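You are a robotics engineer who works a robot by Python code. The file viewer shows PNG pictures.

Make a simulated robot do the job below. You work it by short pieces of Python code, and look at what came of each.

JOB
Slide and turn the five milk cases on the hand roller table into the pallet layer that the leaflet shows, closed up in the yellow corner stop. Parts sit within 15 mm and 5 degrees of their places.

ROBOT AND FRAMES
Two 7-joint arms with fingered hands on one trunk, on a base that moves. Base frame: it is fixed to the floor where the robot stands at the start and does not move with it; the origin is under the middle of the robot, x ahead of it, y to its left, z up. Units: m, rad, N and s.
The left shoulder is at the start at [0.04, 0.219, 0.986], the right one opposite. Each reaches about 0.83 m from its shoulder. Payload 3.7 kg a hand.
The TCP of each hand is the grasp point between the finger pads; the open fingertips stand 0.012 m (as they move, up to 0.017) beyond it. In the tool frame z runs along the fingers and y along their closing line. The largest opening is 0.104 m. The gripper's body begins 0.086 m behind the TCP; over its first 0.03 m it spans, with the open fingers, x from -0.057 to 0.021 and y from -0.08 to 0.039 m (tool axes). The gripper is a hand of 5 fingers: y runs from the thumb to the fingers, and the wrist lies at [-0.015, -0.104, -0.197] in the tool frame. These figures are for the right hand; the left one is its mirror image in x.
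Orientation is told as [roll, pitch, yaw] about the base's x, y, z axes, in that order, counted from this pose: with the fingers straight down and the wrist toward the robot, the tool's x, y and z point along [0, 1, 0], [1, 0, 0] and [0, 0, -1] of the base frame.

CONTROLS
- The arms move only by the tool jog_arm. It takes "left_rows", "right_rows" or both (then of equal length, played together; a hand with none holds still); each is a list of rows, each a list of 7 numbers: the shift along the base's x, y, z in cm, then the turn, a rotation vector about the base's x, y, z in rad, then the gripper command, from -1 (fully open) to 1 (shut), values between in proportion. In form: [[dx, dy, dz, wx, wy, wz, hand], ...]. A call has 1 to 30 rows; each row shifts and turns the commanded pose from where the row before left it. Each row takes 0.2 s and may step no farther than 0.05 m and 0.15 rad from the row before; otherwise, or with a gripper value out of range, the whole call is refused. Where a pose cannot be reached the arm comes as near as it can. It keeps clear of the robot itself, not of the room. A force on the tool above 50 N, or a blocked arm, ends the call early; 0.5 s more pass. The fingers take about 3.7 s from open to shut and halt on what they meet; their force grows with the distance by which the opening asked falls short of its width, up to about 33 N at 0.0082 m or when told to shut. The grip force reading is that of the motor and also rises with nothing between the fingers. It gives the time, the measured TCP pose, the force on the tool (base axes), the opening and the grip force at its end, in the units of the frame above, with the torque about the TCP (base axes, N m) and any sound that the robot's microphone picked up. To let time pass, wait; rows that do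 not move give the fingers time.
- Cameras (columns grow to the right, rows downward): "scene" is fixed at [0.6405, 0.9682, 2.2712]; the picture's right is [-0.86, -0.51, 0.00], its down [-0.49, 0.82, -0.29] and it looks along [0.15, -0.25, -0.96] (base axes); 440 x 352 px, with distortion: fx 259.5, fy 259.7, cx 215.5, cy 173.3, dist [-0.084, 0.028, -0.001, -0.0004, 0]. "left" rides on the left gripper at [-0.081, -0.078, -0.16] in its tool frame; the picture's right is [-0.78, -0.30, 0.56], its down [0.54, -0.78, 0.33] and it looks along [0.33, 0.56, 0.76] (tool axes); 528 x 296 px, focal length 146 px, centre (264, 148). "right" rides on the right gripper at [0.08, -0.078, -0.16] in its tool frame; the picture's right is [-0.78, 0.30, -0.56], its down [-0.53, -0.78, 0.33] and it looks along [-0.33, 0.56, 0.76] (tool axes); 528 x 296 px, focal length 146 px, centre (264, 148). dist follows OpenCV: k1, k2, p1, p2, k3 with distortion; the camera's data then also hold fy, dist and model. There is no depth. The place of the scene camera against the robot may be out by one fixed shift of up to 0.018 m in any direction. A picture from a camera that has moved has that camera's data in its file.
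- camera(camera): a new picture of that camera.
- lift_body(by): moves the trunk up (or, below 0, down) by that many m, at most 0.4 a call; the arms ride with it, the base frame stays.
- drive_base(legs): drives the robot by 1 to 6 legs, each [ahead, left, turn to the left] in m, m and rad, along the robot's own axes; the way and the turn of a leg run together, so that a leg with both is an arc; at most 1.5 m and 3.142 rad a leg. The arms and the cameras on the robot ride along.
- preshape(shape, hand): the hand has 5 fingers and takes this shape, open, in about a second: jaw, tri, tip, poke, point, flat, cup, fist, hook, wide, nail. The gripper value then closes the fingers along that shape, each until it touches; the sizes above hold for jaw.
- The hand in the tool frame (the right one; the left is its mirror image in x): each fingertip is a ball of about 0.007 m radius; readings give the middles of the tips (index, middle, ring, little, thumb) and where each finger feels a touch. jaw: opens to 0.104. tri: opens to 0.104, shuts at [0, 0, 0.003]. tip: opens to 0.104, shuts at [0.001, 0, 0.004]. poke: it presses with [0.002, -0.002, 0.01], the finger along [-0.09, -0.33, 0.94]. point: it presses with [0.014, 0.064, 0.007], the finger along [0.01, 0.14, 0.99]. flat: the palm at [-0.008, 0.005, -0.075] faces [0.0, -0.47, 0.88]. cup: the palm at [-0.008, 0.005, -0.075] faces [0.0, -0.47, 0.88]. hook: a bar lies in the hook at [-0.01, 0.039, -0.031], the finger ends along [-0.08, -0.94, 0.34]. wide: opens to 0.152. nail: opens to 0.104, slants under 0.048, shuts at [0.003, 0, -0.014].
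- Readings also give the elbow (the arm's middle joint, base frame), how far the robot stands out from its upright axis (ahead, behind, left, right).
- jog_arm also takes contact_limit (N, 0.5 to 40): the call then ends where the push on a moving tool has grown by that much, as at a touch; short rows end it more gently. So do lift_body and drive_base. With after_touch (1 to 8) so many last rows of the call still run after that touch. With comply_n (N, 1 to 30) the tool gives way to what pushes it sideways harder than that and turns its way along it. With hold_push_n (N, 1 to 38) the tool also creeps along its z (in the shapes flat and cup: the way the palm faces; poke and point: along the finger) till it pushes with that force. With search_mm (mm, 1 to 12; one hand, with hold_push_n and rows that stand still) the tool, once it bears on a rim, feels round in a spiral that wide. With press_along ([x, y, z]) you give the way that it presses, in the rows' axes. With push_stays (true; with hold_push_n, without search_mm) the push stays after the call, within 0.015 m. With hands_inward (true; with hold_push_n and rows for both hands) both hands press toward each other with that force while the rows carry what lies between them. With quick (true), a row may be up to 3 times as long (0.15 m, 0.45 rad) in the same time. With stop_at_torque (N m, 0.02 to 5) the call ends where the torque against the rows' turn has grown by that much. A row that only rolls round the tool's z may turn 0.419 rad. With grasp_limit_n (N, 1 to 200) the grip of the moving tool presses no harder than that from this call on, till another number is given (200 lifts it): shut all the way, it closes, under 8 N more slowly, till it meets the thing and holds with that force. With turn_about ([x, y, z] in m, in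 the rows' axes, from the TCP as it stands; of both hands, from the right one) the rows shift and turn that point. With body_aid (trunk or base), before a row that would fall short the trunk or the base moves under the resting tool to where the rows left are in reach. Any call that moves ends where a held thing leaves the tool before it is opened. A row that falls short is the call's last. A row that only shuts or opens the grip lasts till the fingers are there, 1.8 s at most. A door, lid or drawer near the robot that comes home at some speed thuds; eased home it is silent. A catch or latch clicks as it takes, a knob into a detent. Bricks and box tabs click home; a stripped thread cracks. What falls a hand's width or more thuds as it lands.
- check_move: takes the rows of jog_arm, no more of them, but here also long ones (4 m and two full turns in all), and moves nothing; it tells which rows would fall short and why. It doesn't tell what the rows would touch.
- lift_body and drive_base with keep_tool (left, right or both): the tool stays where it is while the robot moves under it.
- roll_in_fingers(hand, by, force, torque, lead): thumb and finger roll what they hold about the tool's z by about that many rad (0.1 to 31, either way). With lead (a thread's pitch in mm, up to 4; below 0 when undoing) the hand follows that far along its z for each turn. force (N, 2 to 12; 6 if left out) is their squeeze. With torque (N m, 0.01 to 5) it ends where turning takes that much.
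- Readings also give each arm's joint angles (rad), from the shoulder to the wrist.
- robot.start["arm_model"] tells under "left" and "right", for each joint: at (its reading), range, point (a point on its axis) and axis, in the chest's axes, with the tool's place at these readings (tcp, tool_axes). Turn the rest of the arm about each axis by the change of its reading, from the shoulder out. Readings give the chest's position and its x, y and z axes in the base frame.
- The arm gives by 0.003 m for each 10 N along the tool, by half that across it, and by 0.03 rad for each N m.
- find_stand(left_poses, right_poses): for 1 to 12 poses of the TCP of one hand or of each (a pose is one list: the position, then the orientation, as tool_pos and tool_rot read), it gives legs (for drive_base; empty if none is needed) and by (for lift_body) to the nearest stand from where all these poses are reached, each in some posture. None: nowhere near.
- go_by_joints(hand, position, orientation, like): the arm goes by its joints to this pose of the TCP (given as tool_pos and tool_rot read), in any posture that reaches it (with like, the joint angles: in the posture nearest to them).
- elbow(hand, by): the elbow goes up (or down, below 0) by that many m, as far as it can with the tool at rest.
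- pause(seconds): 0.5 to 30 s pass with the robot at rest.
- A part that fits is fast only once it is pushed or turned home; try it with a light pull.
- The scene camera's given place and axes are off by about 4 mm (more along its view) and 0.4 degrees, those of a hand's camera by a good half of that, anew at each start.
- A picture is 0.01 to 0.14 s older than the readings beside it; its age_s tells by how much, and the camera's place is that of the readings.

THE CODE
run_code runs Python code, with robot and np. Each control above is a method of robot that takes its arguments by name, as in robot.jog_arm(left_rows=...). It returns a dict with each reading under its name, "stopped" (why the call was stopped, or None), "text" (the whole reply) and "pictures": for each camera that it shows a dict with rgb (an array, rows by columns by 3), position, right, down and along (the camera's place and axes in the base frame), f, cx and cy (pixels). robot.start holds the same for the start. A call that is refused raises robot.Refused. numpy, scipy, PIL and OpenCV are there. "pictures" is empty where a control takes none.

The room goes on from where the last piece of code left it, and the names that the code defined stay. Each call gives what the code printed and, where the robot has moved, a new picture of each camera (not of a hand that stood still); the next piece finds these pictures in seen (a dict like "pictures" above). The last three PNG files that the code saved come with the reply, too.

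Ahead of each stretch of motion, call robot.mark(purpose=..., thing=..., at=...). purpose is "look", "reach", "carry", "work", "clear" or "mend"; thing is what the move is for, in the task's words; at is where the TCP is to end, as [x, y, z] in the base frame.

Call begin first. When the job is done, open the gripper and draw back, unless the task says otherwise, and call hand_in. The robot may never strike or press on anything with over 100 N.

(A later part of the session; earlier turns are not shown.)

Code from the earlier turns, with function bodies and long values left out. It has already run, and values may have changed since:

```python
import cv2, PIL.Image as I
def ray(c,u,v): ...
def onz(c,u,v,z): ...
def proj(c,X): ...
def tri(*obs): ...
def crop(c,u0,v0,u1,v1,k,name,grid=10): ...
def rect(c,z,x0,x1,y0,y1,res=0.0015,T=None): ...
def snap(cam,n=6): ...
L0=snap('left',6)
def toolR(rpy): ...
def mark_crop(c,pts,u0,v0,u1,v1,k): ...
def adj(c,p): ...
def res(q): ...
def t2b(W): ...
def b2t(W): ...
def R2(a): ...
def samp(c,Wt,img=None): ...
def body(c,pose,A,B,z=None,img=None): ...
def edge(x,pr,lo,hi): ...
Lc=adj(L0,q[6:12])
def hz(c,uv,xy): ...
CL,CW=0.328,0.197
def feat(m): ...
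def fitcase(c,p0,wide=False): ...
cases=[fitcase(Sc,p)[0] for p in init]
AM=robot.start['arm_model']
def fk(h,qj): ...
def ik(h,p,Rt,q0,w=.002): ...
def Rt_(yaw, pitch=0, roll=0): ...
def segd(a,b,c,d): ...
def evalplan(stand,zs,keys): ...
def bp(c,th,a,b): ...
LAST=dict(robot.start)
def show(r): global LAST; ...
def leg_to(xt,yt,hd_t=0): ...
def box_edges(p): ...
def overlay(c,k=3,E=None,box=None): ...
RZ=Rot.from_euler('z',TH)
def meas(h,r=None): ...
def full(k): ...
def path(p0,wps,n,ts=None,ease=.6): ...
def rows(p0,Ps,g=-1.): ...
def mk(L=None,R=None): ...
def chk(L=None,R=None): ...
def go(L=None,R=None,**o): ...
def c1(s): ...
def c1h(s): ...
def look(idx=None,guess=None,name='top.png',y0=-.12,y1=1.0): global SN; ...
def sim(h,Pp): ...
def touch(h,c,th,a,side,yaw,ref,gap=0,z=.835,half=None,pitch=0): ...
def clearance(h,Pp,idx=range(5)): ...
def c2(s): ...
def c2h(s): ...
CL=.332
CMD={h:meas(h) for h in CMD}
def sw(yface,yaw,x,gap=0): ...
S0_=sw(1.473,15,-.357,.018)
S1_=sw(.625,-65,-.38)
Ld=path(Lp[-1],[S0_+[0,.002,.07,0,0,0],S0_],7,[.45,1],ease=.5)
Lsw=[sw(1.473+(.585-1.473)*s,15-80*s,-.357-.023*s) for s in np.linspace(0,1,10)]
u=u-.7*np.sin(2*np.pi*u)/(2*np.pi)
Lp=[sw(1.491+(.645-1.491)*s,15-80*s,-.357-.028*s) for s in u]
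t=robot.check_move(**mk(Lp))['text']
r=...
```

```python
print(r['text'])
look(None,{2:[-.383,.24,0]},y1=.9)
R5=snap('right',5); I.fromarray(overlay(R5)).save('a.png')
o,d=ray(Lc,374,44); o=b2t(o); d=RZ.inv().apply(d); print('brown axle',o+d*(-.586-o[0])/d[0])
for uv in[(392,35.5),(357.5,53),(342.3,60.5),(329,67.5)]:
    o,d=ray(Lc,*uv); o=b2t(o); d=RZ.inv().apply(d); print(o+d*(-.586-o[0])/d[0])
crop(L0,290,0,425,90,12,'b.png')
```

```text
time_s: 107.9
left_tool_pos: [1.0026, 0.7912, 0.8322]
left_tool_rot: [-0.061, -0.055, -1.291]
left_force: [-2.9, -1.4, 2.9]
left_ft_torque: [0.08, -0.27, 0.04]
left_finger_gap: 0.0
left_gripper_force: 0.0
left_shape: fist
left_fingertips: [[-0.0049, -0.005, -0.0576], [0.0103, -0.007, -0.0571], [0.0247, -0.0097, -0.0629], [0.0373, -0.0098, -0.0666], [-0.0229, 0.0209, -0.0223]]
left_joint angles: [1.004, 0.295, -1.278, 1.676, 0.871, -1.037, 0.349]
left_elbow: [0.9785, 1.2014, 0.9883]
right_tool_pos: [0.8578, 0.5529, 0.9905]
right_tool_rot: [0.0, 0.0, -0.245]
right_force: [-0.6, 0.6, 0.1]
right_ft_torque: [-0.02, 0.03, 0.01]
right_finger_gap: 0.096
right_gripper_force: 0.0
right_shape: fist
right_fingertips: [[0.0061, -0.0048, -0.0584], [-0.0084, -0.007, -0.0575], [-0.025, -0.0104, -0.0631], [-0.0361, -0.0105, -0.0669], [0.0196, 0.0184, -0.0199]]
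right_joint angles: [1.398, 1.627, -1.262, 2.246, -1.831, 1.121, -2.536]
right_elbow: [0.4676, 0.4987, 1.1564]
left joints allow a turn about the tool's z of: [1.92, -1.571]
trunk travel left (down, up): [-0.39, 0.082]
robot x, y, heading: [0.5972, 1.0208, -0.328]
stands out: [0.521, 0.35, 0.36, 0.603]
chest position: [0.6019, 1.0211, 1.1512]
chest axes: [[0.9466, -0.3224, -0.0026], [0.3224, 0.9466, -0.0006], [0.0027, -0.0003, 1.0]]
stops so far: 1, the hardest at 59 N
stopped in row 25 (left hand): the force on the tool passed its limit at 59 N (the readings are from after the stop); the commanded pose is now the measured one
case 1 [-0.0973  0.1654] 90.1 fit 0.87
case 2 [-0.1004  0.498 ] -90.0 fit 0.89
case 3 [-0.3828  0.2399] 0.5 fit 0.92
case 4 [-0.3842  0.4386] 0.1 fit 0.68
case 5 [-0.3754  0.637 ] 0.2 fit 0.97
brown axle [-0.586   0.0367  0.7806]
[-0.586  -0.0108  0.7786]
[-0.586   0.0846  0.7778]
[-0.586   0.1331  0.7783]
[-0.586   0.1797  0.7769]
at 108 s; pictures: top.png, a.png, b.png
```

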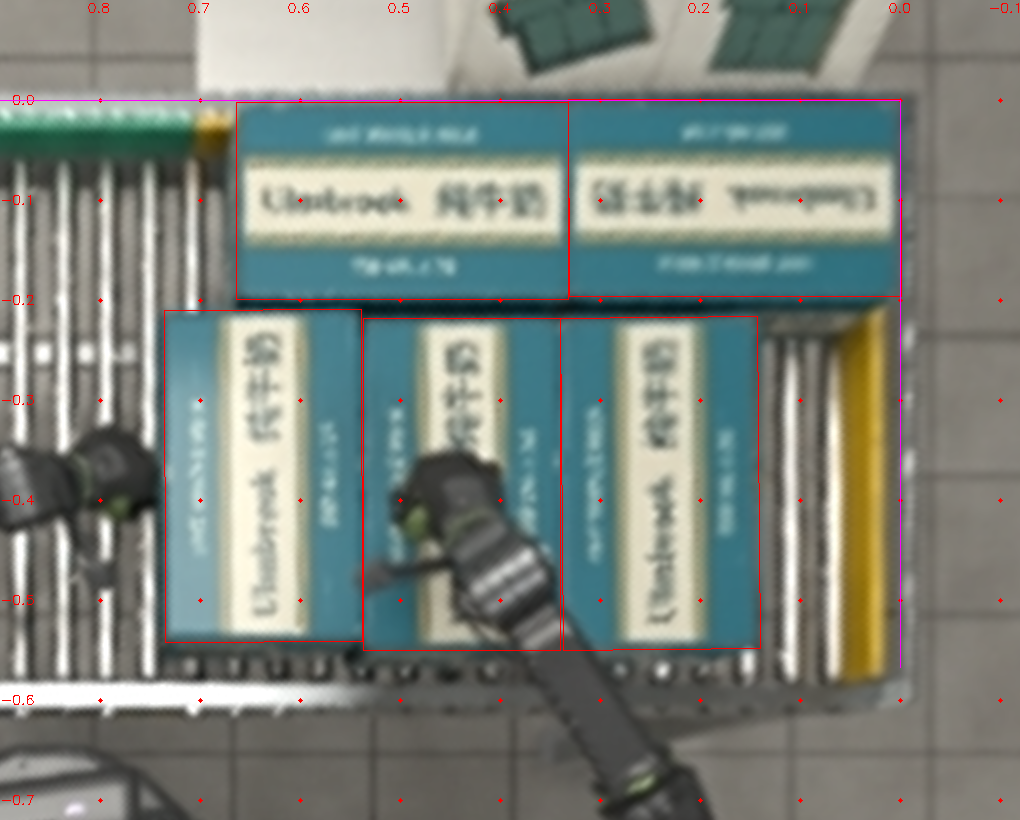

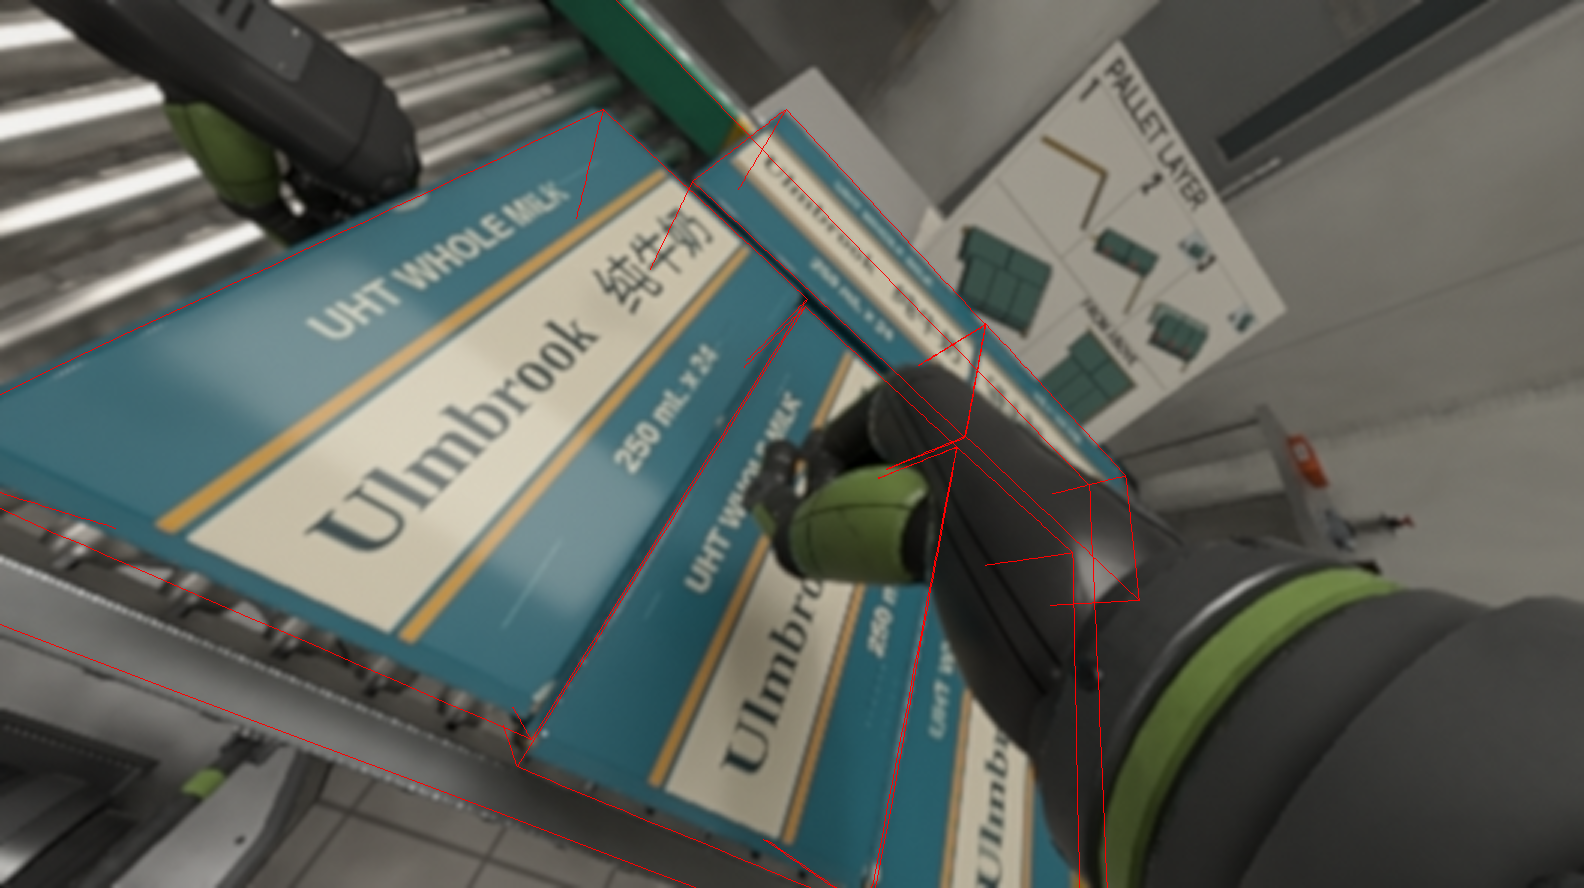

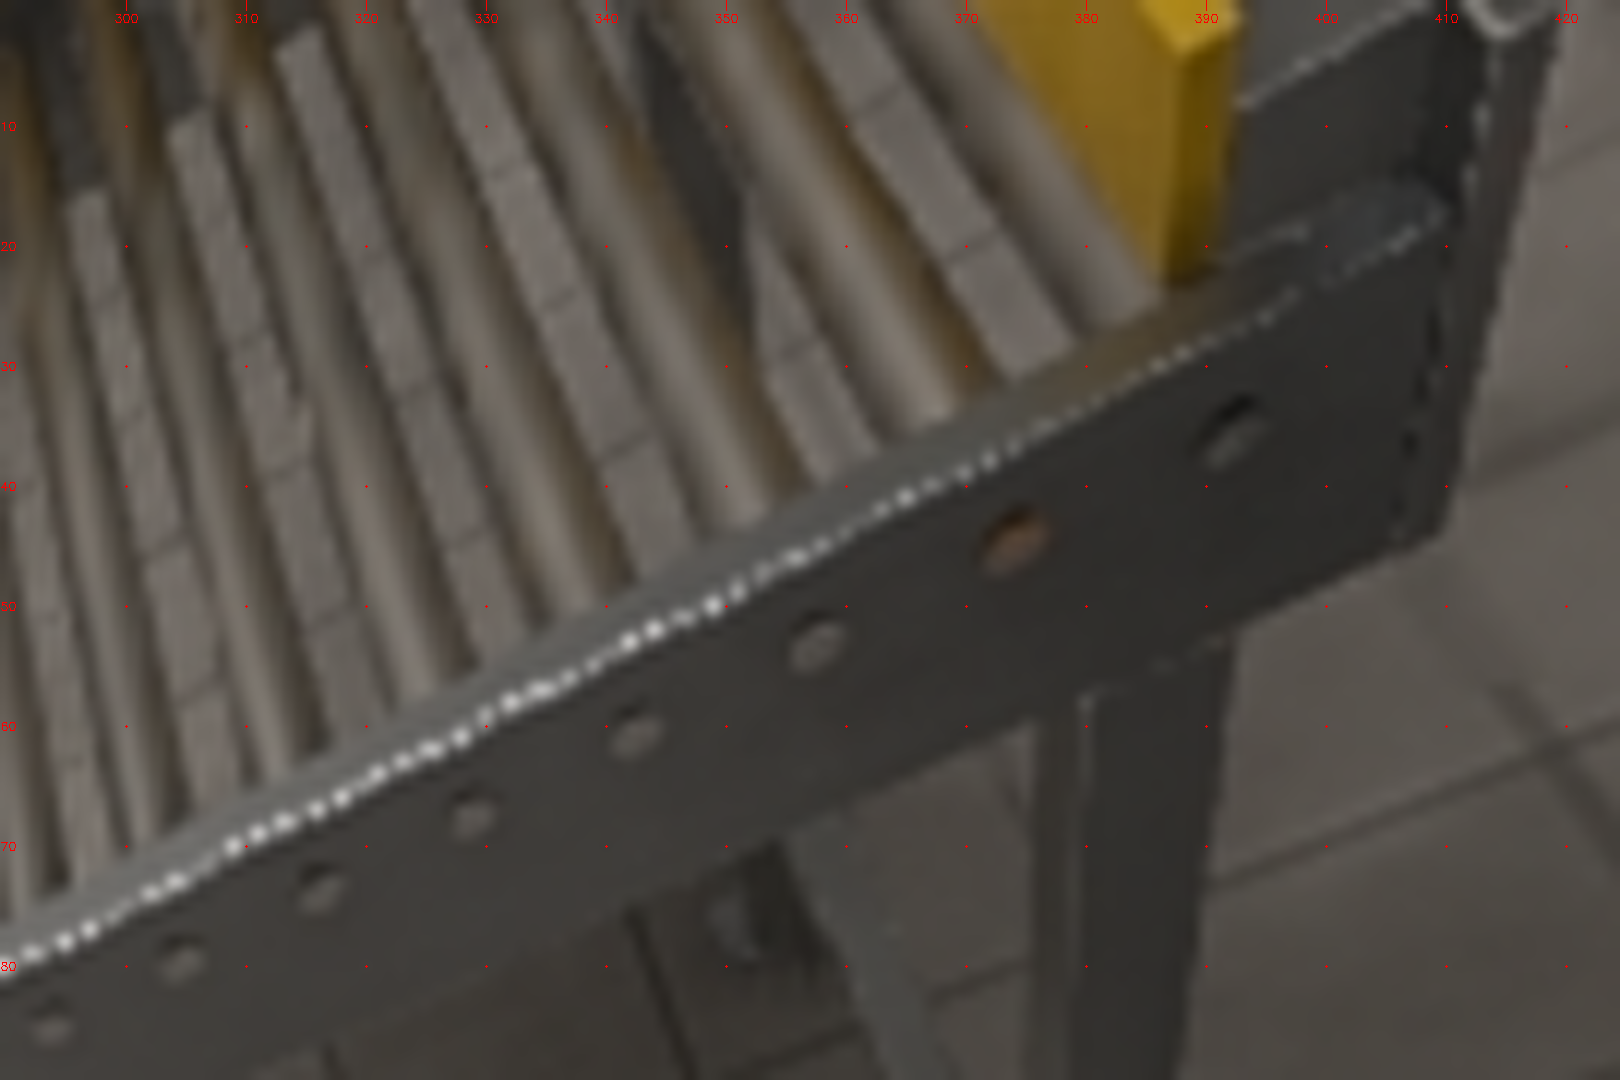

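```python
CW=.1985
def two(yf,gap=0):
    c=[-.38,yf-CW/2]
    return touch('left',c,0,.088,1,-68,3,gap=gap,z=.83,pitch=-3),touch('right',c,0,-.088,1,-12,6,gap=gap,z=.828,pitch=-6)
def sim2(stand,Ls,Rs,zs=1.152):
    qs={h:np.array(LAST[h+'_joint angles']) for h in AM}; ch=np.array([*stand,zs])
    for kl,kr in zip(Ls,Rs):
        ln={};out=[]
        for h,k in(('left',kl),('right',kr)):
            k=full(k); Rm=Rt_(*k[3:])
            for it in range(2): qs[h],e=ik(h,k[:3]-ch,Rm,qs[h])
            t,_,pt=fk(h,qs[h]); cam=t+Rm@np.array([-.08 if h=='left' else .08,-.078,-.16]); kn=t+Rm@[0,.02,-.06]
            ln[h]=[(pt[1],pt[3]),(pt[3],pt[5]),(pt[5],kn),(pt[6],cam)]
            out+=[h[0],k[:3].round(2),'e%.3f'%e,qs[h].round(2),(pt[3]+ch).round(2)]
        print(*out,'gap %.3f'%min(segd(*a,*b) for a in ln['left'] for b in ln['right']))
a0,b0=two(.736,.015);a1,b1=two(.596,-.02); print(a0,b0,a1,b1)
Ls=[CMD['left'],a0,a0,(a0+a1)/2,a1];Rs=[CMD['right'],b0+[0,-.03,.12,0,0,0],b0,(b0+b1)/2,b1]
for stand in[(-.832,.865),(-.89,.69)]:
    print(stand); sim2(stand,Ls,Rs)
fr=lambda h,y,yaw,ref,pitch,x=-.365,gap=0: touch(h,[x,y],90,0,1,yaw,ref,gap=gap,z=.83,half=CL/2,pitch=pitch)
sim2((-.89,.69),[a1,fr('left',.496,-35,5,-8,-.39)]*2,[fr('right',.298,0,4,-15,-.40),fr('right',.298,0,4,-15,-.35),fr('right',.1,-18,3,-5,-.40),fr('right',.1,-18,3,-5,-.35)])
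```

```text
[ -0.2988   0.7949   0.83   -68.      -3.       0.    ] [ -0.4848   0.8106   0.828  -12.      -6.       0.    ] [ -0.2988   0.6199   0.83   -68.      -3.       0.    ] [ -0.4848   0.6356   0.828  -12.      -6.       0.    ]
(-0.832, 0.865)
l [-0.37  0.78  0.83] e0.000 [ 1.01  0.3  -1.29  1.66  0.89 -1.02  0.34] [-0.53  1.16  0.99] r [-0.44  0.5   0.99] e0.000 [ 1.35  1.62 -1.22  2.24 -1.84  1.12 -2.53] [-0.79  0.33  1.16] gap 0.283
l [-0.3   0.79  0.83] e0.000 [ 1.13  0.17 -1.24  1.21  1.22 -1.06 -0.26] [-0.5   1.12  1.02] r [-0.48  0.78  0.95] e0.000 [ 1.75  0.54 -1.73  2.39 -1.99  1.67 -1.08] [-0.51  0.5   1.2 ] gap 0.082
l [-0.3   0.79  0.83] e0.000 [ 1.14  0.17 -1.26  1.21  1.24 -1.05 -0.26] [-0.5   1.12  1.03] r [-0.48  0.81  0.83] e0.000 [ 1.57  0.35 -2.03  2.24 -2.32  1.54 -0.9 ] [-0.49  0.55  1.14] gap 0.115
l [-0.3   0.71  0.83] e0.000 [ 1.2  -0.09 -1.32  0.94  1.24 -0.99 -0.24] [-0.5   1.03  1.04] r [-0.48  0.72  0.83] e0.000 [ 1.54  0.71 -2.05  2.38 -2.47  1.49 -1.08] [-0.54  0.45  1.13] gap 0.115
l [-0.3   0.62  0.83] e0.009 [ 1.31 -0.39 -1.57  0.53  1.54 -0.82 -0.33] [-0.52  0.94  1.08] r [-0.48  0.64  0.83] e0.000 [ 1.39  1.13 -1.91  2.43 -2.57  1.36 -1.42] [-0.64  0.37  1.12] gap 0.113
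(-0.89, 0.69)
l [-0.37  0.78  0.83] e0.000 [ 0.96  0.67 -1.1   1.61  1.28 -0.96 -0.17] [-0.63  1.09  1.01] r [-0.44  0.5   0.99] e0.000 [ 1.58  0.99 -1.44  2.2  -2.08  1.4  -1.99] [-0.66  0.22  1.16] gap 0.283
l [-0.3   0.79  0.83] e0.000 [ 1.12  0.43 -1.09  1.09  1.46 -1.14 -0.72] [-0.58  1.02  1.03] r [-0.48  0.78  0.95] e0.000 [ 1.77 -0.03 -1.74  1.76 -1.9   1.58 -1.14] [-0.54  0.5   1.21] gap 0.082
l [-0.3   0.79  0.83] e0.000 [ 1.12  0.43 -1.09  1.09  1.46 -1.14 -0.72] [-0.58  1.02  1.03] r [-0.48  0.81  0.83] e0.000 [ 1.53 -0.16 -1.92  1.58 -2.11  1.47 -1.07] [-0.54  0.54  1.13] gap 0.092
l [-0.3   0.71  0.83] e0.000 [ 1.16  0.25 -1.16  1.01  1.39 -1.09 -0.59] [-0.56  0.97  1.03] r [-0.48  0.72  0.83] e0.000 [ 1.59  0.09 -1.98  1.86 -2.17  1.44 -1.01] [-0.53  0.46  1.15] gap 0.115
l [-0.3   0.62  0.83] e0.000 [ 1.21  0.02 -1.22  0.81  1.37 -1.03 -0.54] [-0.55  0.89  1.05] r [-0.48  0.64  0.83] e0.000 [ 1.6   0.37 -2.03  2.07 -2.27  1.4  -1.06] [-0.55  0.37  1.15] gap 0.115
l [-0.3   0.62  0.83] e0.000 [ 1.18  0.01 -1.14  0.81  1.3  -1.06 -0.55] [-0.55  0.89  1.04] r [-0.63  0.31  0.83] e0.000 [ 1.    1.82 -1.55  2.37 -2.19  0.82 -2.34] [-0.9   0.16  1.18] gap 0.373
l [-0.62  0.49  0.83] e0.000 [ 0.92 -0.2  -1.51  1.78  0.48 -1.67  1.16] [-0.6   0.83  0.97] r [-0.58  0.31  0.83] e0.000 [ 0.96  1.67 -1.41  2.24 -2.1   0.89 -2.37] [-0.86  0.15  1.16] gap 0.120
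l [-0.3   0.62  0.83] e0.000 [ 1.14 -0.01 -1.04  0.81  1.21 -1.1  -0.57] [-0.56  0.89  1.03] r [-0.61  0.11  0.83] e0.000 [ 0.74  1.96 -1.46  1.85 -1.76  0.31 -2.69] [-0.92  0.17  1.23] gap 0.437
l [-0.62  0.49  0.83] e0.000 [ 0.86 -0.2  -1.47  1.78  0.43 -1.7   1.1 ] [-0.61  0.82  0.95] r [-0.56  0.11  0.83] e0.000 [ 0.63  1.84 -1.27  1.76 -1.75  0.4  -2.66] [-0.88  0.16  1.21] gap 0.209
at 108 s; pictures: none, as the robot has not moved
```

```python
def two(yf,gap=0):
    c=[-.38,yf-CW/2]
    return touch('left',c,0,.098,1,-66,3,gap=gap,z=.83,pitch=-3),touch('right',c,0,-.098,1,-8,6,gap=gap,z=.828,pitch=-5)
a0,b0=two(.736,.015);a1,b1=two(.596,-.02)
robot.mark(purpose='mend',thing='three crosswise milk cases',at=list(t2b(b0[:3])))
lg=leg_to(-.882,.69); print(lg)
r=show(robot.drive_base(legs=[lg],keep_tool='both'))
CMD={h:meas(h) for h in CMD}
look(None,y1=1.0)
Lp=path(CMD['left'],[CMD['left']+[.015,.013,0,-2,-1,1],a0,a0],16,[.2,.6,1],ease=.5)
Rp=path(CMD['right'],[[-.515,.755,.96,-3,-3],b0+[-.02,.004,.06,2,0,0],b0],16,[.55,.8,1],ease=.45)
chk(list(Lp)+[(a0+a1)/2,a1],list(Rp)+[(b0+b1)/2,b1]); clearance('right',Rp); clearance('left',Lp)
sim2(b2t(r['chest position'])[:2],list(Lp[5::2])+[a1],list(Rp[5::2])+[b1])
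```

```text
[-0.04960872221423417, -0.17475573079111265, -0.00012189937493395364]
t 112.3 stopped: None
left pos [-0.3711  0.7907  0.8303] yaw/pitch/roll -54.0 1.9 -2.5 F [ 0.1 -0.8  0. ] T [ 0.01 -0.02 -0.04] elb [-0.627  1.1    1.021] q [ 0.98  0.71 -1.15  1.66  1.25 -0.94 -0.12] fist
right pos [-0.4366  0.5064  0.991 ] yaw/pitch/roll 4.7 -0.0 -0.1 F [0.  0.2 0.3] T [-0.02 -0.02 -0.01] elb [-0.654  0.217  1.135] q [ 1.43  0.99 -1.27  2.24 -2.11  1.49 -2.01] fist
base [-0.8776  0.6901] -0.2 chest [-0.8798  0.6899  1.1558] [0.575, 0.348, 0.488, 0.541]
   stops so far 1, the hardest at 59 N
case 1 [-0.0973  0.1654] 90.1 fit 0.87
case 2 [-0.1004  0.4981] -90.0 fit 0.89
case 3 [-0.3825  0.2399] 0.5 fit 0.87
case 4 [-0.3842  0.4385] 0.1 fit 0.7
case 5 [-0.3754  0.637 ] 0.2 fit 0.97
left_rows 18 max step 8.75 0.057
right_rows 18 max step 8.75 0.024
every row is in reach
left fingertips at the last pose, as now bent (base frame): [[1.025, 0.617, 0.888], [1.041, 0.621, 0.888], [1.055, 0.625, 0.894], [1.067, 0.626, 0.898], [1.013, 0.595, 0.849]]
right fingertips at the last pose, as now bent (base frame): [[0.844, 0.699, 0.887], [0.835, 0.686, 0.886], [0.826, 0.673, 0.892], [0.82, 0.662, 0.896], [0.867, 0.703, 0.847]]
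right clear mm [85 84 83 81 78 73 66 62 60 45 31 23 21 21 17 15]
left clear mm [22 25 28 31 30 27 22 17 14 14 14 14 14 14 14 14]
l [-0.34  0.8   0.83] e0.000 [ 1.03  0.63 -1.14  1.46  1.37 -1.01 -0.36] [-0.61  1.08  1.02] r [-0.5   0.67  0.98] e0.000 [ 1.79  0.37 -1.67  2.22 -2.01  1.61 -1.29] [-0.54  0.37  1.22] gap 0.165
l [-0.3   0.8   0.83] e0.000 [ 1.11  0.49 -1.13  1.19  1.45 -1.09 -0.6 ] [-0.58  1.04  1.03] r [-0.51  0.74  0.96] e0.000 [ 1.91  0.1  -1.79  2.07 -1.91  1.51 -1.09] [-0.54  0.46  1.25] gap 0.129
l [-0.29  0.79  0.83] e0.000 [ 1.12  0.45 -1.13  1.12  1.46 -1.11 -0.66] [-0.57  1.03  1.03] r [-0.52  0.79  0.93] e0.000 [ 1.86 -0.1  -1.85  1.88 -1.9   1.47 -1.04] [-0.54  0.52  1.24] gap 0.106
l [-0.29  0.79  0.83] e0.000 [ 1.12  0.45 -1.12  1.12  1.46 -1.11 -0.66] [-0.57  1.03  1.03] r [-0.52  0.81  0.88] e0.000 [ 1.72 -0.18 -1.9   1.77 -1.99  1.47 -1.  ] [-0.53  0.54  1.19] gap 0.115
l [-0.29  0.79  0.83] e0.000 [ 1.12  0.45 -1.12  1.12  1.46 -1.11 -0.66] [-0.57  1.03  1.03] r [-0.51  0.81  0.85] e0.000 [ 1.62 -0.17 -1.93  1.72 -2.08  1.48 -1.01] [-0.53  0.54  1.16] gap 0.110
l [-0.29  0.79  0.83] e0.000 [ 1.12  0.45 -1.12  1.12  1.46 -1.11 -0.66] [-0.57  1.03  1.03] r [-0.5   0.81  0.83] e0.000 [ 1.55 -0.16 -1.94  1.67 -2.14  1.47 -1.04] [-0.53  0.54  1.14] gap 0.112
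l [-0.29  0.62  0.83] e0.000 [ 1.21  0.03 -1.23  0.85  1.35 -1.02 -0.47] [-0.54  0.9   1.05] r [-0.5   0.63  0.83] e0.000 [ 1.61  0.38 -2.05  2.16 -2.34  1.42 -1.04] [-0.54  0.37  1.15] gap 0.131
at 112 s; pictures: scene, left, top.png
```

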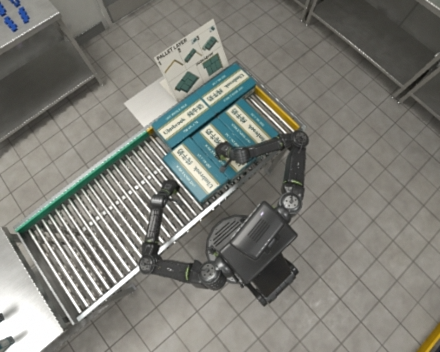

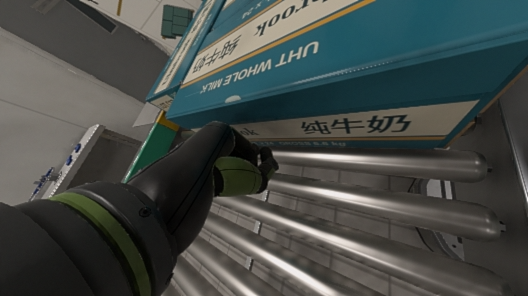

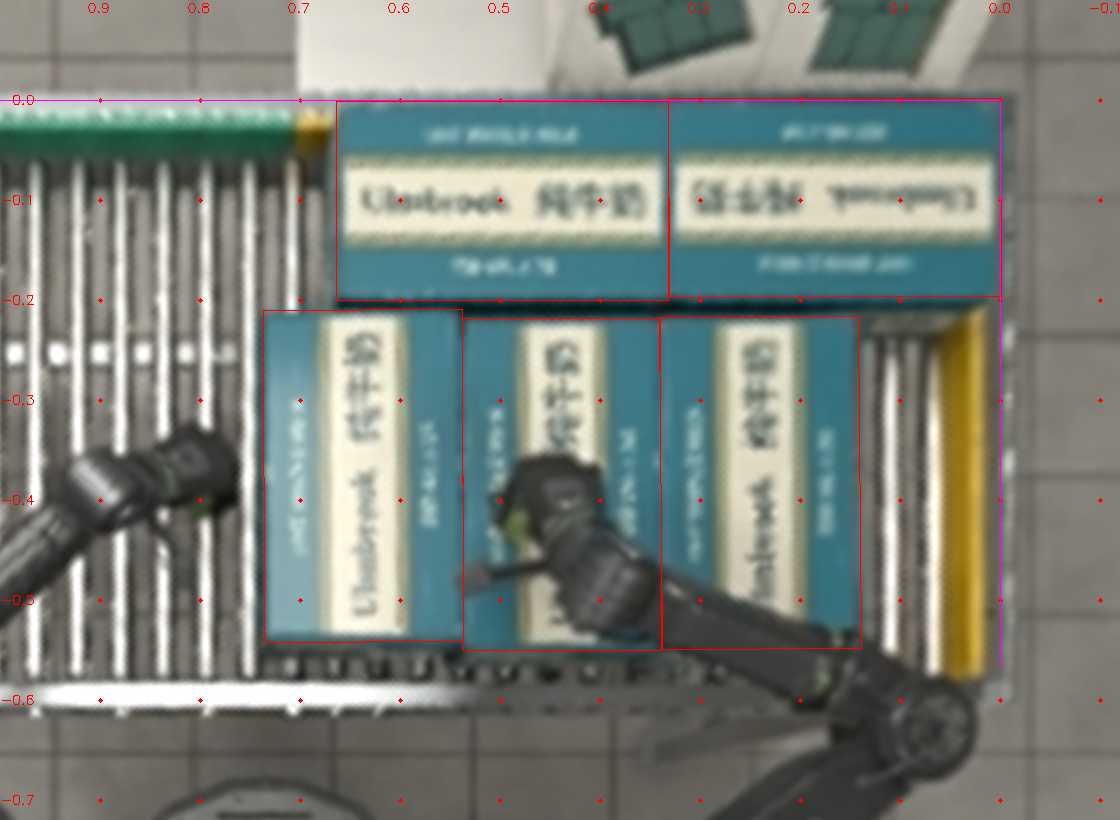

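```python
robot.mark(purpose='mend',thing='three crosswise milk cases',at=list(t2b(b0[:3])))
r=go(Lp,Rp)
if not r['stopped'] and max(np.linalg.norm(r['left_force']),np.linalg.norm(r['right_force']))<4:
    robot.mark(purpose='work',thing='three crosswise milk cases',at=list(t2b(b1[:3])))
    d=np.array([0,-.06,0,0,0,0])
    r=go(path(CMD['left'],[CMD['left']+d],17,ease=0),path(CMD['right'],[CMD['right']+d],17,ease=0),contact_limit=36)
look(None,y1=1.0)
```

```text
t 116.6 stopped: None
left pos [-0.2905  0.7963  0.8306] yaw/pitch/roll -66.1 -3.1 0.2 F [0.9 0.7 0.4] T [ 0.   -0.01  0.  ] elb [-0.574  1.033  1.037] q [ 1.13  0.46 -1.15  1.13  1.47 -1.09 -0.65] fist
right pos [-0.4961  0.8091  0.8284] yaw/pitch/roll -8.1 -4.9 0.2 F [-0.2  0.2  0.3] T [0.03 0.02 0.01] elb [-0.545  0.514  1.055] q [ 1.25 -0.07 -1.68  1.69 -2.43  1.71 -1.24] fist
base [-0.8776  0.6902] -0.2 chest [-0.8786  0.6926  1.1556] [0.659, 0.348, 0.421, 0.275]
   left joints allow a turn about the tool's z of [0.698, -2.269]
   right joints allow a turn about the tool's z of [1.047, -1.396]
   stops so far 1, the hardest at 59 N
left miss [-0.0006  0.0017  0.0006 -0.055  -0.094   0.1719]
right miss [ 0.0007 -0.      0.0004 -0.0717  0.0726  0.2292]
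t 120.5 stopped: None
left pos [-0.2903  0.744   0.8294] yaw/pitch/roll -65.7 -1.5 -0.7 F [-0.1 11.9  0.7] T [-0.99 -0.    0.04] elb [-0.561  0.998  1.034] q [ 1.14  0.34 -1.16  1.09  1.41 -1.06 -0.57] fist
right pos [-0.4969  0.7597  0.8275] yaw/pitch/roll -6.7 -4.9 -2.3 F [ 0.2 21.5 -4. ] T [-1.59 -0.01  0.44] elb [-0.54   0.466  1.065] q [ 1.28  0.08 -1.71  1.86 -2.41  1.72 -1.25] fist
base [-0.8776  0.6902] -0.2 chest [-0.8783  0.6977  1.1541] [0.66, 0.348, 0.393, 0.278]
   left_touch [[-0.0142, 0.0362, -0.079], None, None, None, None]
   right_touch [None, None, None, [-0.0553, 0.0204, -0.0802], None]
   left joints allow a turn about the tool's z of [0.524, -2.269]
   right joints allow a turn about the tool's z of [1.571, -1.396]
   stops so far 1, the hardest at 59 N
left miss [-0.0003  0.0094 -0.0006  0.346   1.5103 -0.6875]
right miss [-0.0001  0.0106 -0.0005  1.3034  0.0726 -2.3491]
case 1 [-0.0973  0.1654] 90.1 fit 0.86
case 2 [-0.1004  0.4981] -90.0 fit 0.89
case 3 [-0.3831  0.2046] 0.1 fit 0.89
case 4 [-0.3844  0.4031] 0.2 fit 0.8
case 5 [-0.375   0.6016] 0.1 fit 0.86
at 121 s; pictures: scene, right, left, top.png
```

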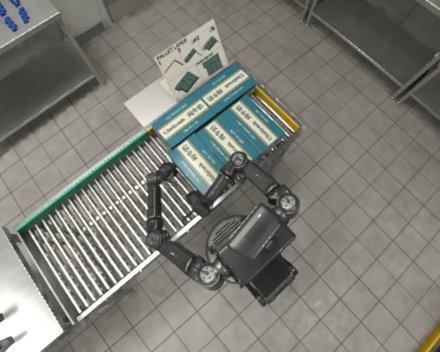

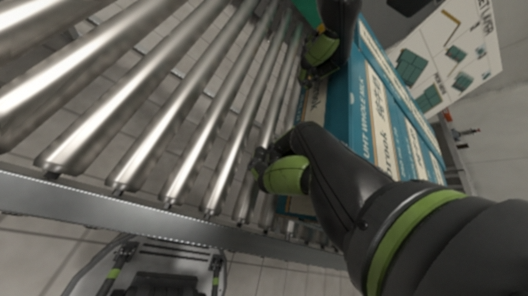

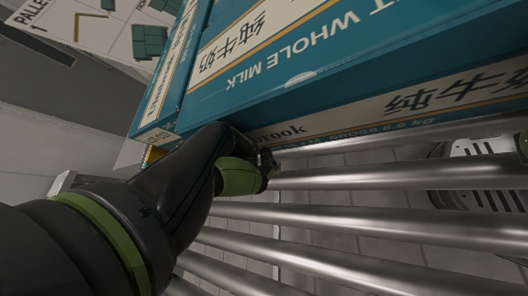

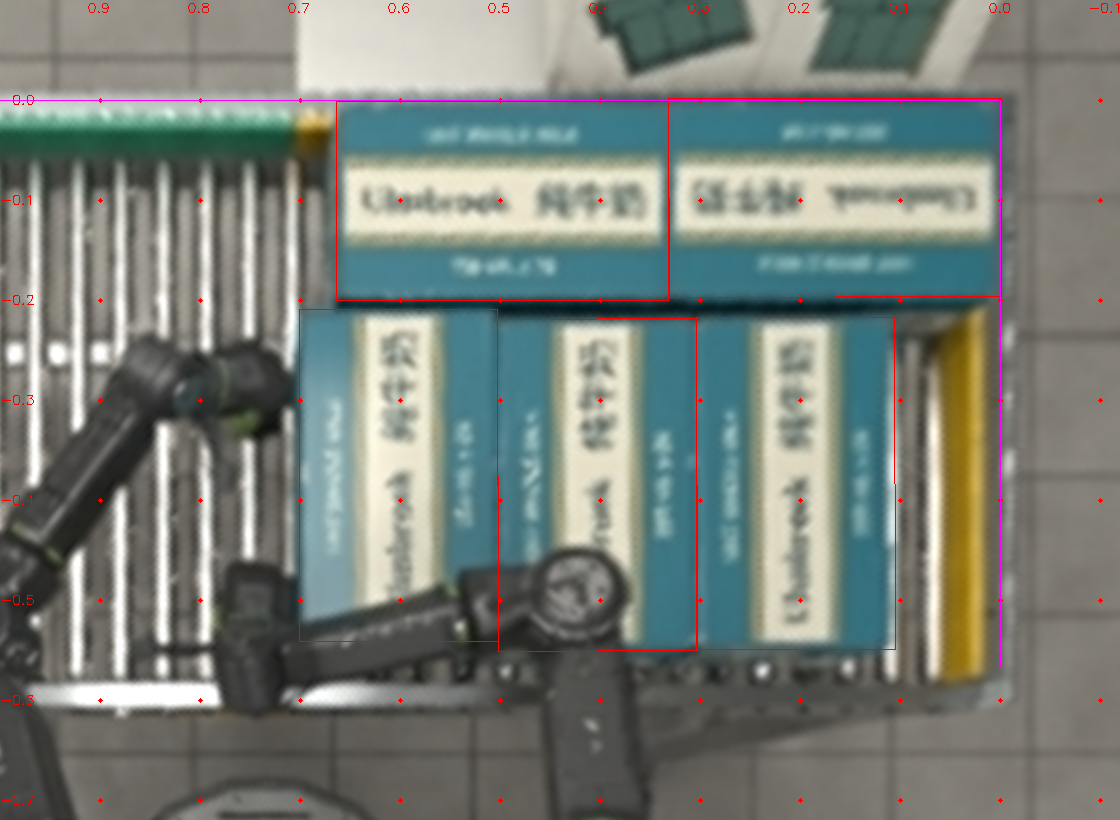

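```python
st_=np.r_[.003,[.0048]*18,.004,.003,.0025,.002,.002,.002,.0015,.0015]; cs=np.cumsum(st_); print(cs[-1],len(cs))
Lp=[CMD['left']-[0,c*1.04,0,0,0,0] for c in cs]; Rp=[CMD['right']-[0,c,0,0,0,0] for c in cs]
r=go(Lp,Rp,contact_limit=20)
look(None,{2:[-.383,.1,0],3:[-.384,.3,0],4:[-.375,.5,0]},y1=1.0)
```

```text
0.1079 27
t 126.4 stopped: None
left pos [-0.287   0.6371  0.828 ] yaw/pitch/roll -65.5 -0.6 -0.6 F [-3.6 21.8  0.7] T [-1.75 -0.28 -0.08] elb [-0.547  0.913  1.041] q [ 1.18  0.07 -1.2   0.88  1.35 -1.   -0.49] fist
right pos [-0.4961  0.6508  0.8295] yaw/pitch/roll -6.6 -4.7 -2.4 F [-0.2 22.4 -1. ] T [-1.75 -0.04  0.43] elb [-0.558  0.358  1.073] q [ 1.31  0.43 -1.75  2.13 -2.46  1.66 -1.29] fist
base [-0.8776  0.6904] -0.2 chest [-0.8794  0.6987  1.1547] [0.661, 0.348, 0.308, 0.387]
   left_touch [[-0.0145, 0.0361, -0.0791], None, None, None, None]
   right_touch [None, None, None, [-0.0554, 0.0202, -0.0813], None]
   left joints allow a turn about the tool's z of [0.349, -1.745]
   right joints allow a turn about the tool's z of [1.745, -1.222]
   stops so far 1, the hardest at 59 N
left miss [ 0.003   0.0146 -0.002   0.4606  2.3697 -0.573 ]
right miss [ 0.0007  0.0096  0.0015  1.3607  0.3017 -2.4064]
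case 1 [-0.0973  0.1654] 90.1 fit 0.87
case 2 [-0.1006  0.4981] -90.0 fit 0.89
case 3 [-0.3831  0.0986] 0.2 fit 0.89
case 4 [-0.3839  0.2973] 0.1 fit 0.82
case 5 [-0.3743  0.4957] 0.1 fit 0.91
at 126 s; pictures: scene, right, left, top.png
```

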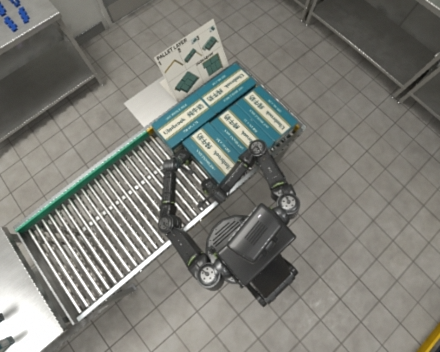

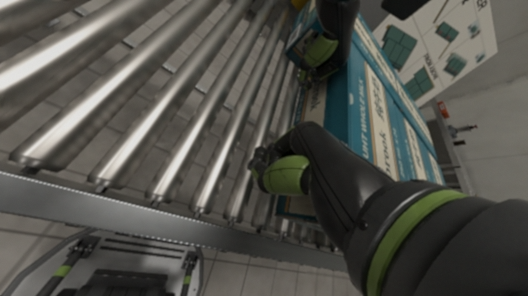

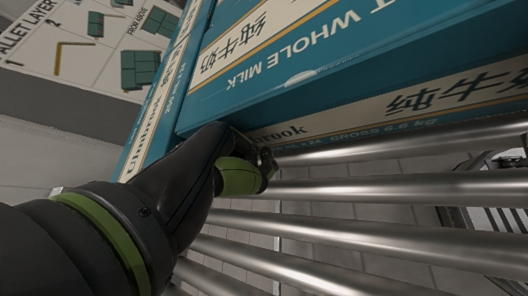

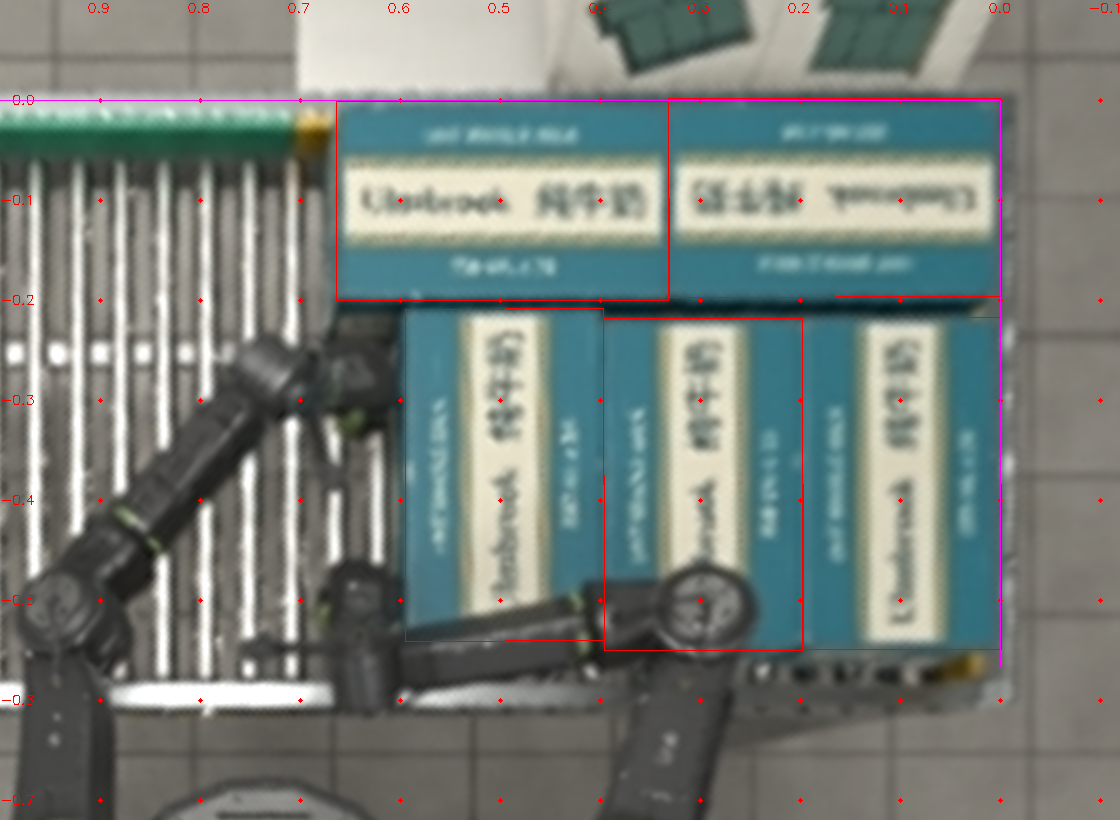

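```python
Lp=path(CMD['left'],[CMD['left']+[0,.03,0,0,0,0]],4,ease=.4); Rp=path(CMD['right'],[CMD['right']+[0,.026,0,0,0,0]],4,ease=.4)
robot.mark(purpose='clear',thing='three crosswise milk cases',at=list(t2b(Rp[-1][:3])))
r=go(Lp,Rp)
robot.mark(purpose='reach',thing='fifth milk case',at=list(t2b([-.61,.505,.83])))
r=show(robot.drive_base(legs=[leg_to(-.995,.691,-.2)]))
CMD={h:meas(h) for h in CMD}
look(None,y1=1.0)
```

```text
t 128.2 stopped: None
left pos [-0.2903  0.6547  0.8299] yaw/pitch/roll -66.1 -3.1 0.0 F [-0.6 -0.4 -0.4] T [-0.    0.01 -0.01] elb [-0.548  0.929  1.041] q [ 1.18  0.13 -1.21  0.94  1.34 -1.04 -0.48] fist
right pos [-0.4953  0.6684  0.828 ] yaw/pitch/roll -8.0 -5.0 0.0 F [-0.1 -0.3 -0.2] T [ 0.   -0.03  0.02] elb [-0.551  0.375  1.067] q [ 1.29  0.37 -1.73  2.08 -2.46  1.66 -1.25] fist
base [-0.8776  0.6902] -0.2 chest [-0.8791  0.6899  1.155 ] [0.659, 0.348, 0.318, 0.375]
   left joints allow a turn about the tool's z of [0.349, -2.094]
   right joints allow a turn about the tool's z of [1.745, -1.396]
   stops so far 1, the hardest at 59 N
left miss [-0.0003  0.0022 -0.0001 -0.1123 -0.094   0.    ]
right miss [ 0.0015  0.0012 -0.      0.0429  0.0153  0.    ]
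t 130.0 stopped: None
left pos [-0.4088  0.6548  0.8296] yaw/pitch/roll -66.1 -3.1 0.1 F [-0.3 -0.  -0.2] T [0.01 0.03 0.  ] elb [-0.663  0.931  1.042] q [ 1.18  0.13 -1.21  0.94  1.34 -1.04 -0.48] fist
right pos [-0.6127  0.6684  0.8269] yaw/pitch/roll -8.0 -5.0 -0.1 F [-0.1 -0.3  0.4] T [-0.    0.01  0.02] elb [-0.671  0.377  1.067] q [ 1.29  0.37 -1.73  2.08 -2.46  1.66 -1.25] fist
base [-0.9983  0.6902] 0.2 chest [-0.9982  0.6901  1.1547] [0.659, 0.348, 0.318, 0.375]
   stops so far 1, the hardest at 59 N
case 1 [-0.0973  0.1654] 90.1 fit 0.86
case 2 [-0.1006  0.4981] -90.0 fit 0.89
case 3 [-0.3831  0.0986] 0.2 fit 0.88
case 4 [-0.3843  0.2973] 0.1 fit 0.89
case 5 [-0.3748  0.4957] 0.1 fit 0.94
at 130 s; pictures: scene, right, left, top.png
```

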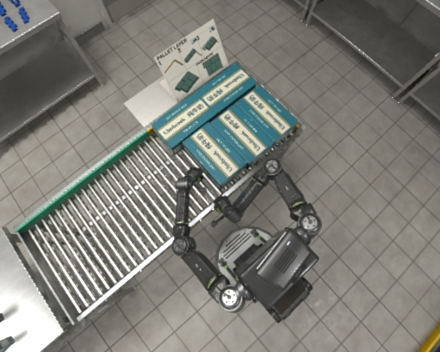

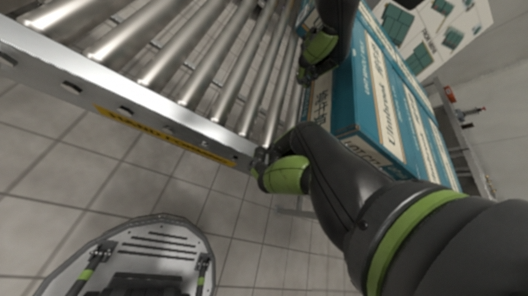

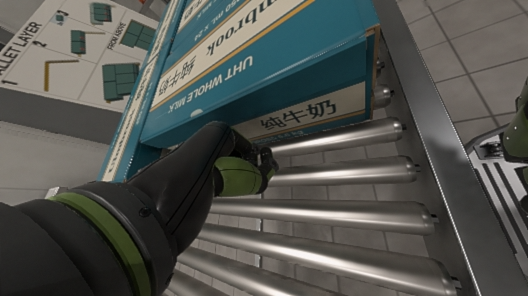

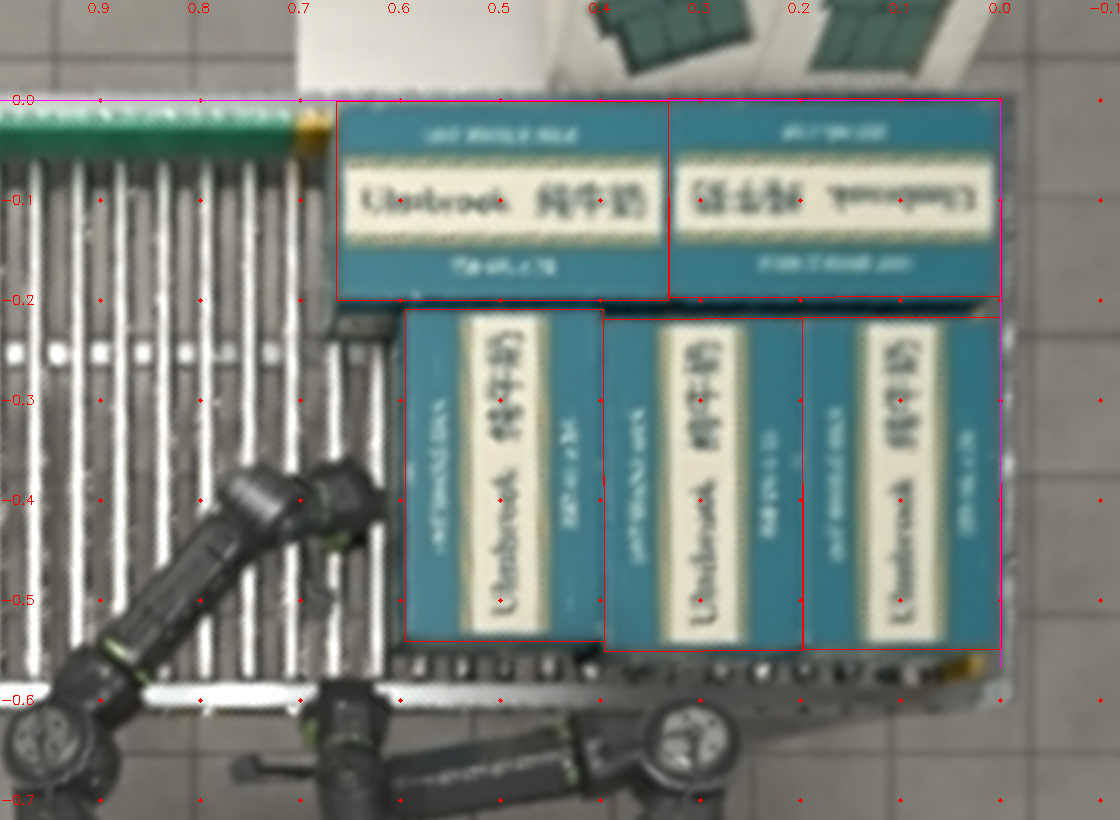

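```python
R6=snap('right',4)
Hm=cv2.getPerspectiveTransform(np.float32([[85,92],[245,152],[240,175],[90,112]]),np.float32([[0,0],[1200,0],[1200,200],[0,200]]))
I.fromarray(cv2.warpPerspective(R6['rgb'],Hm,(1200,200),flags=cv2.INTER_CUBIC)).save('a.png')
def close_up(i,name,n):
    y=cases[i][1]+.0015
    pre=fr('right',y+.003,-4,4,-4,cases[i][0],gap=.010); end=fr('right',y-.003,-4,4,-4,-.3645,gap=-.021)
    c=CMD['right']; wps=[]
    if c[0]>-.6: wps=[np.r_[-.603,c[1]-.012,c[2:]]]; ts=[.3,.8,1]
    else: ts=[.75,1]
    wps+=[np.r_[pre[0]-.008,pre[1]+.025,pre[2:]],pre]
    Rp=path(c,wps,n,ts,ease=.3); Rq=path(pre,[end],8,ease=.4)
    clearance('right',Rp)
    t=robot.check_move(**mk(None,list(Rp)+list(Rq)))['text']; print(t[:150])
    if not t.startswith('every row'): return
    robot.mark(purpose='work',thing=name,at=list(t2b(end[:3])))
    return go(None,list(Rp)+list(Rq))
r=close_up(4,'fifth milk case',7)
look(None,y1=1.0)
```

```text
right clear mm [37 26 23 20 18 14 10]
every row is in reach
right fingertips at the last pose, as now bent (base frame): [[0.745, 0.6, 0.89], [0.737, 0.587, 0.889], [0.729, 0.573, 0.895], 
t 133.4 stopped: None
left pos [-0.4108  0.6545  0.8322] yaw/pitch/roll -66.1 -3.0 0.2 F [ 0.   0.5 -0.4] T [0.02 0.06 0.04] elb [-0.666  0.93   1.042] q [ 1.18  0.12 -1.21  0.93  1.34 -1.04 -0.49] fist
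right pos [-0.5693  0.5097  0.8293] yaw/pitch/roll -3.7 -1.1 0.3 F [-30.1   4.2  -3.7] T [-0.25 -2.2  -0.18] elb [-0.756  0.231  1.106] q [ 1.35  0.91 -1.79  2.17 -2.56  1.26 -1.58] fist
base [-0.9984  0.6902] 0.2 chest [-1.0028  0.691   1.1557] [0.656, 0.351, 0.316, 0.526]
   right_touch [None, [-0.0093, 0.0416, -0.0788], None, None, None]
   right joints allow a turn about the tool's z of [5.236, -0.873]
   stops so far 1, the hardest at 59 N
right miss [-0.0141  0.002  -0.0007  0.3401  2.8541  0.2865]
case 1 [-0.0973  0.1654] 90.1 fit 0.86
case 2 [-0.1006  0.4981] -90.0 fit 0.88
case 3 [-0.3831  0.0986] 0.2 fit 0.89
case 4 [-0.3844  0.2972] 0.2 fit 0.89
case 5 [-0.3654  0.4957] 0.2 fit 0.92
at 133 s; pictures: scene, right, left, a.png, top.png
```

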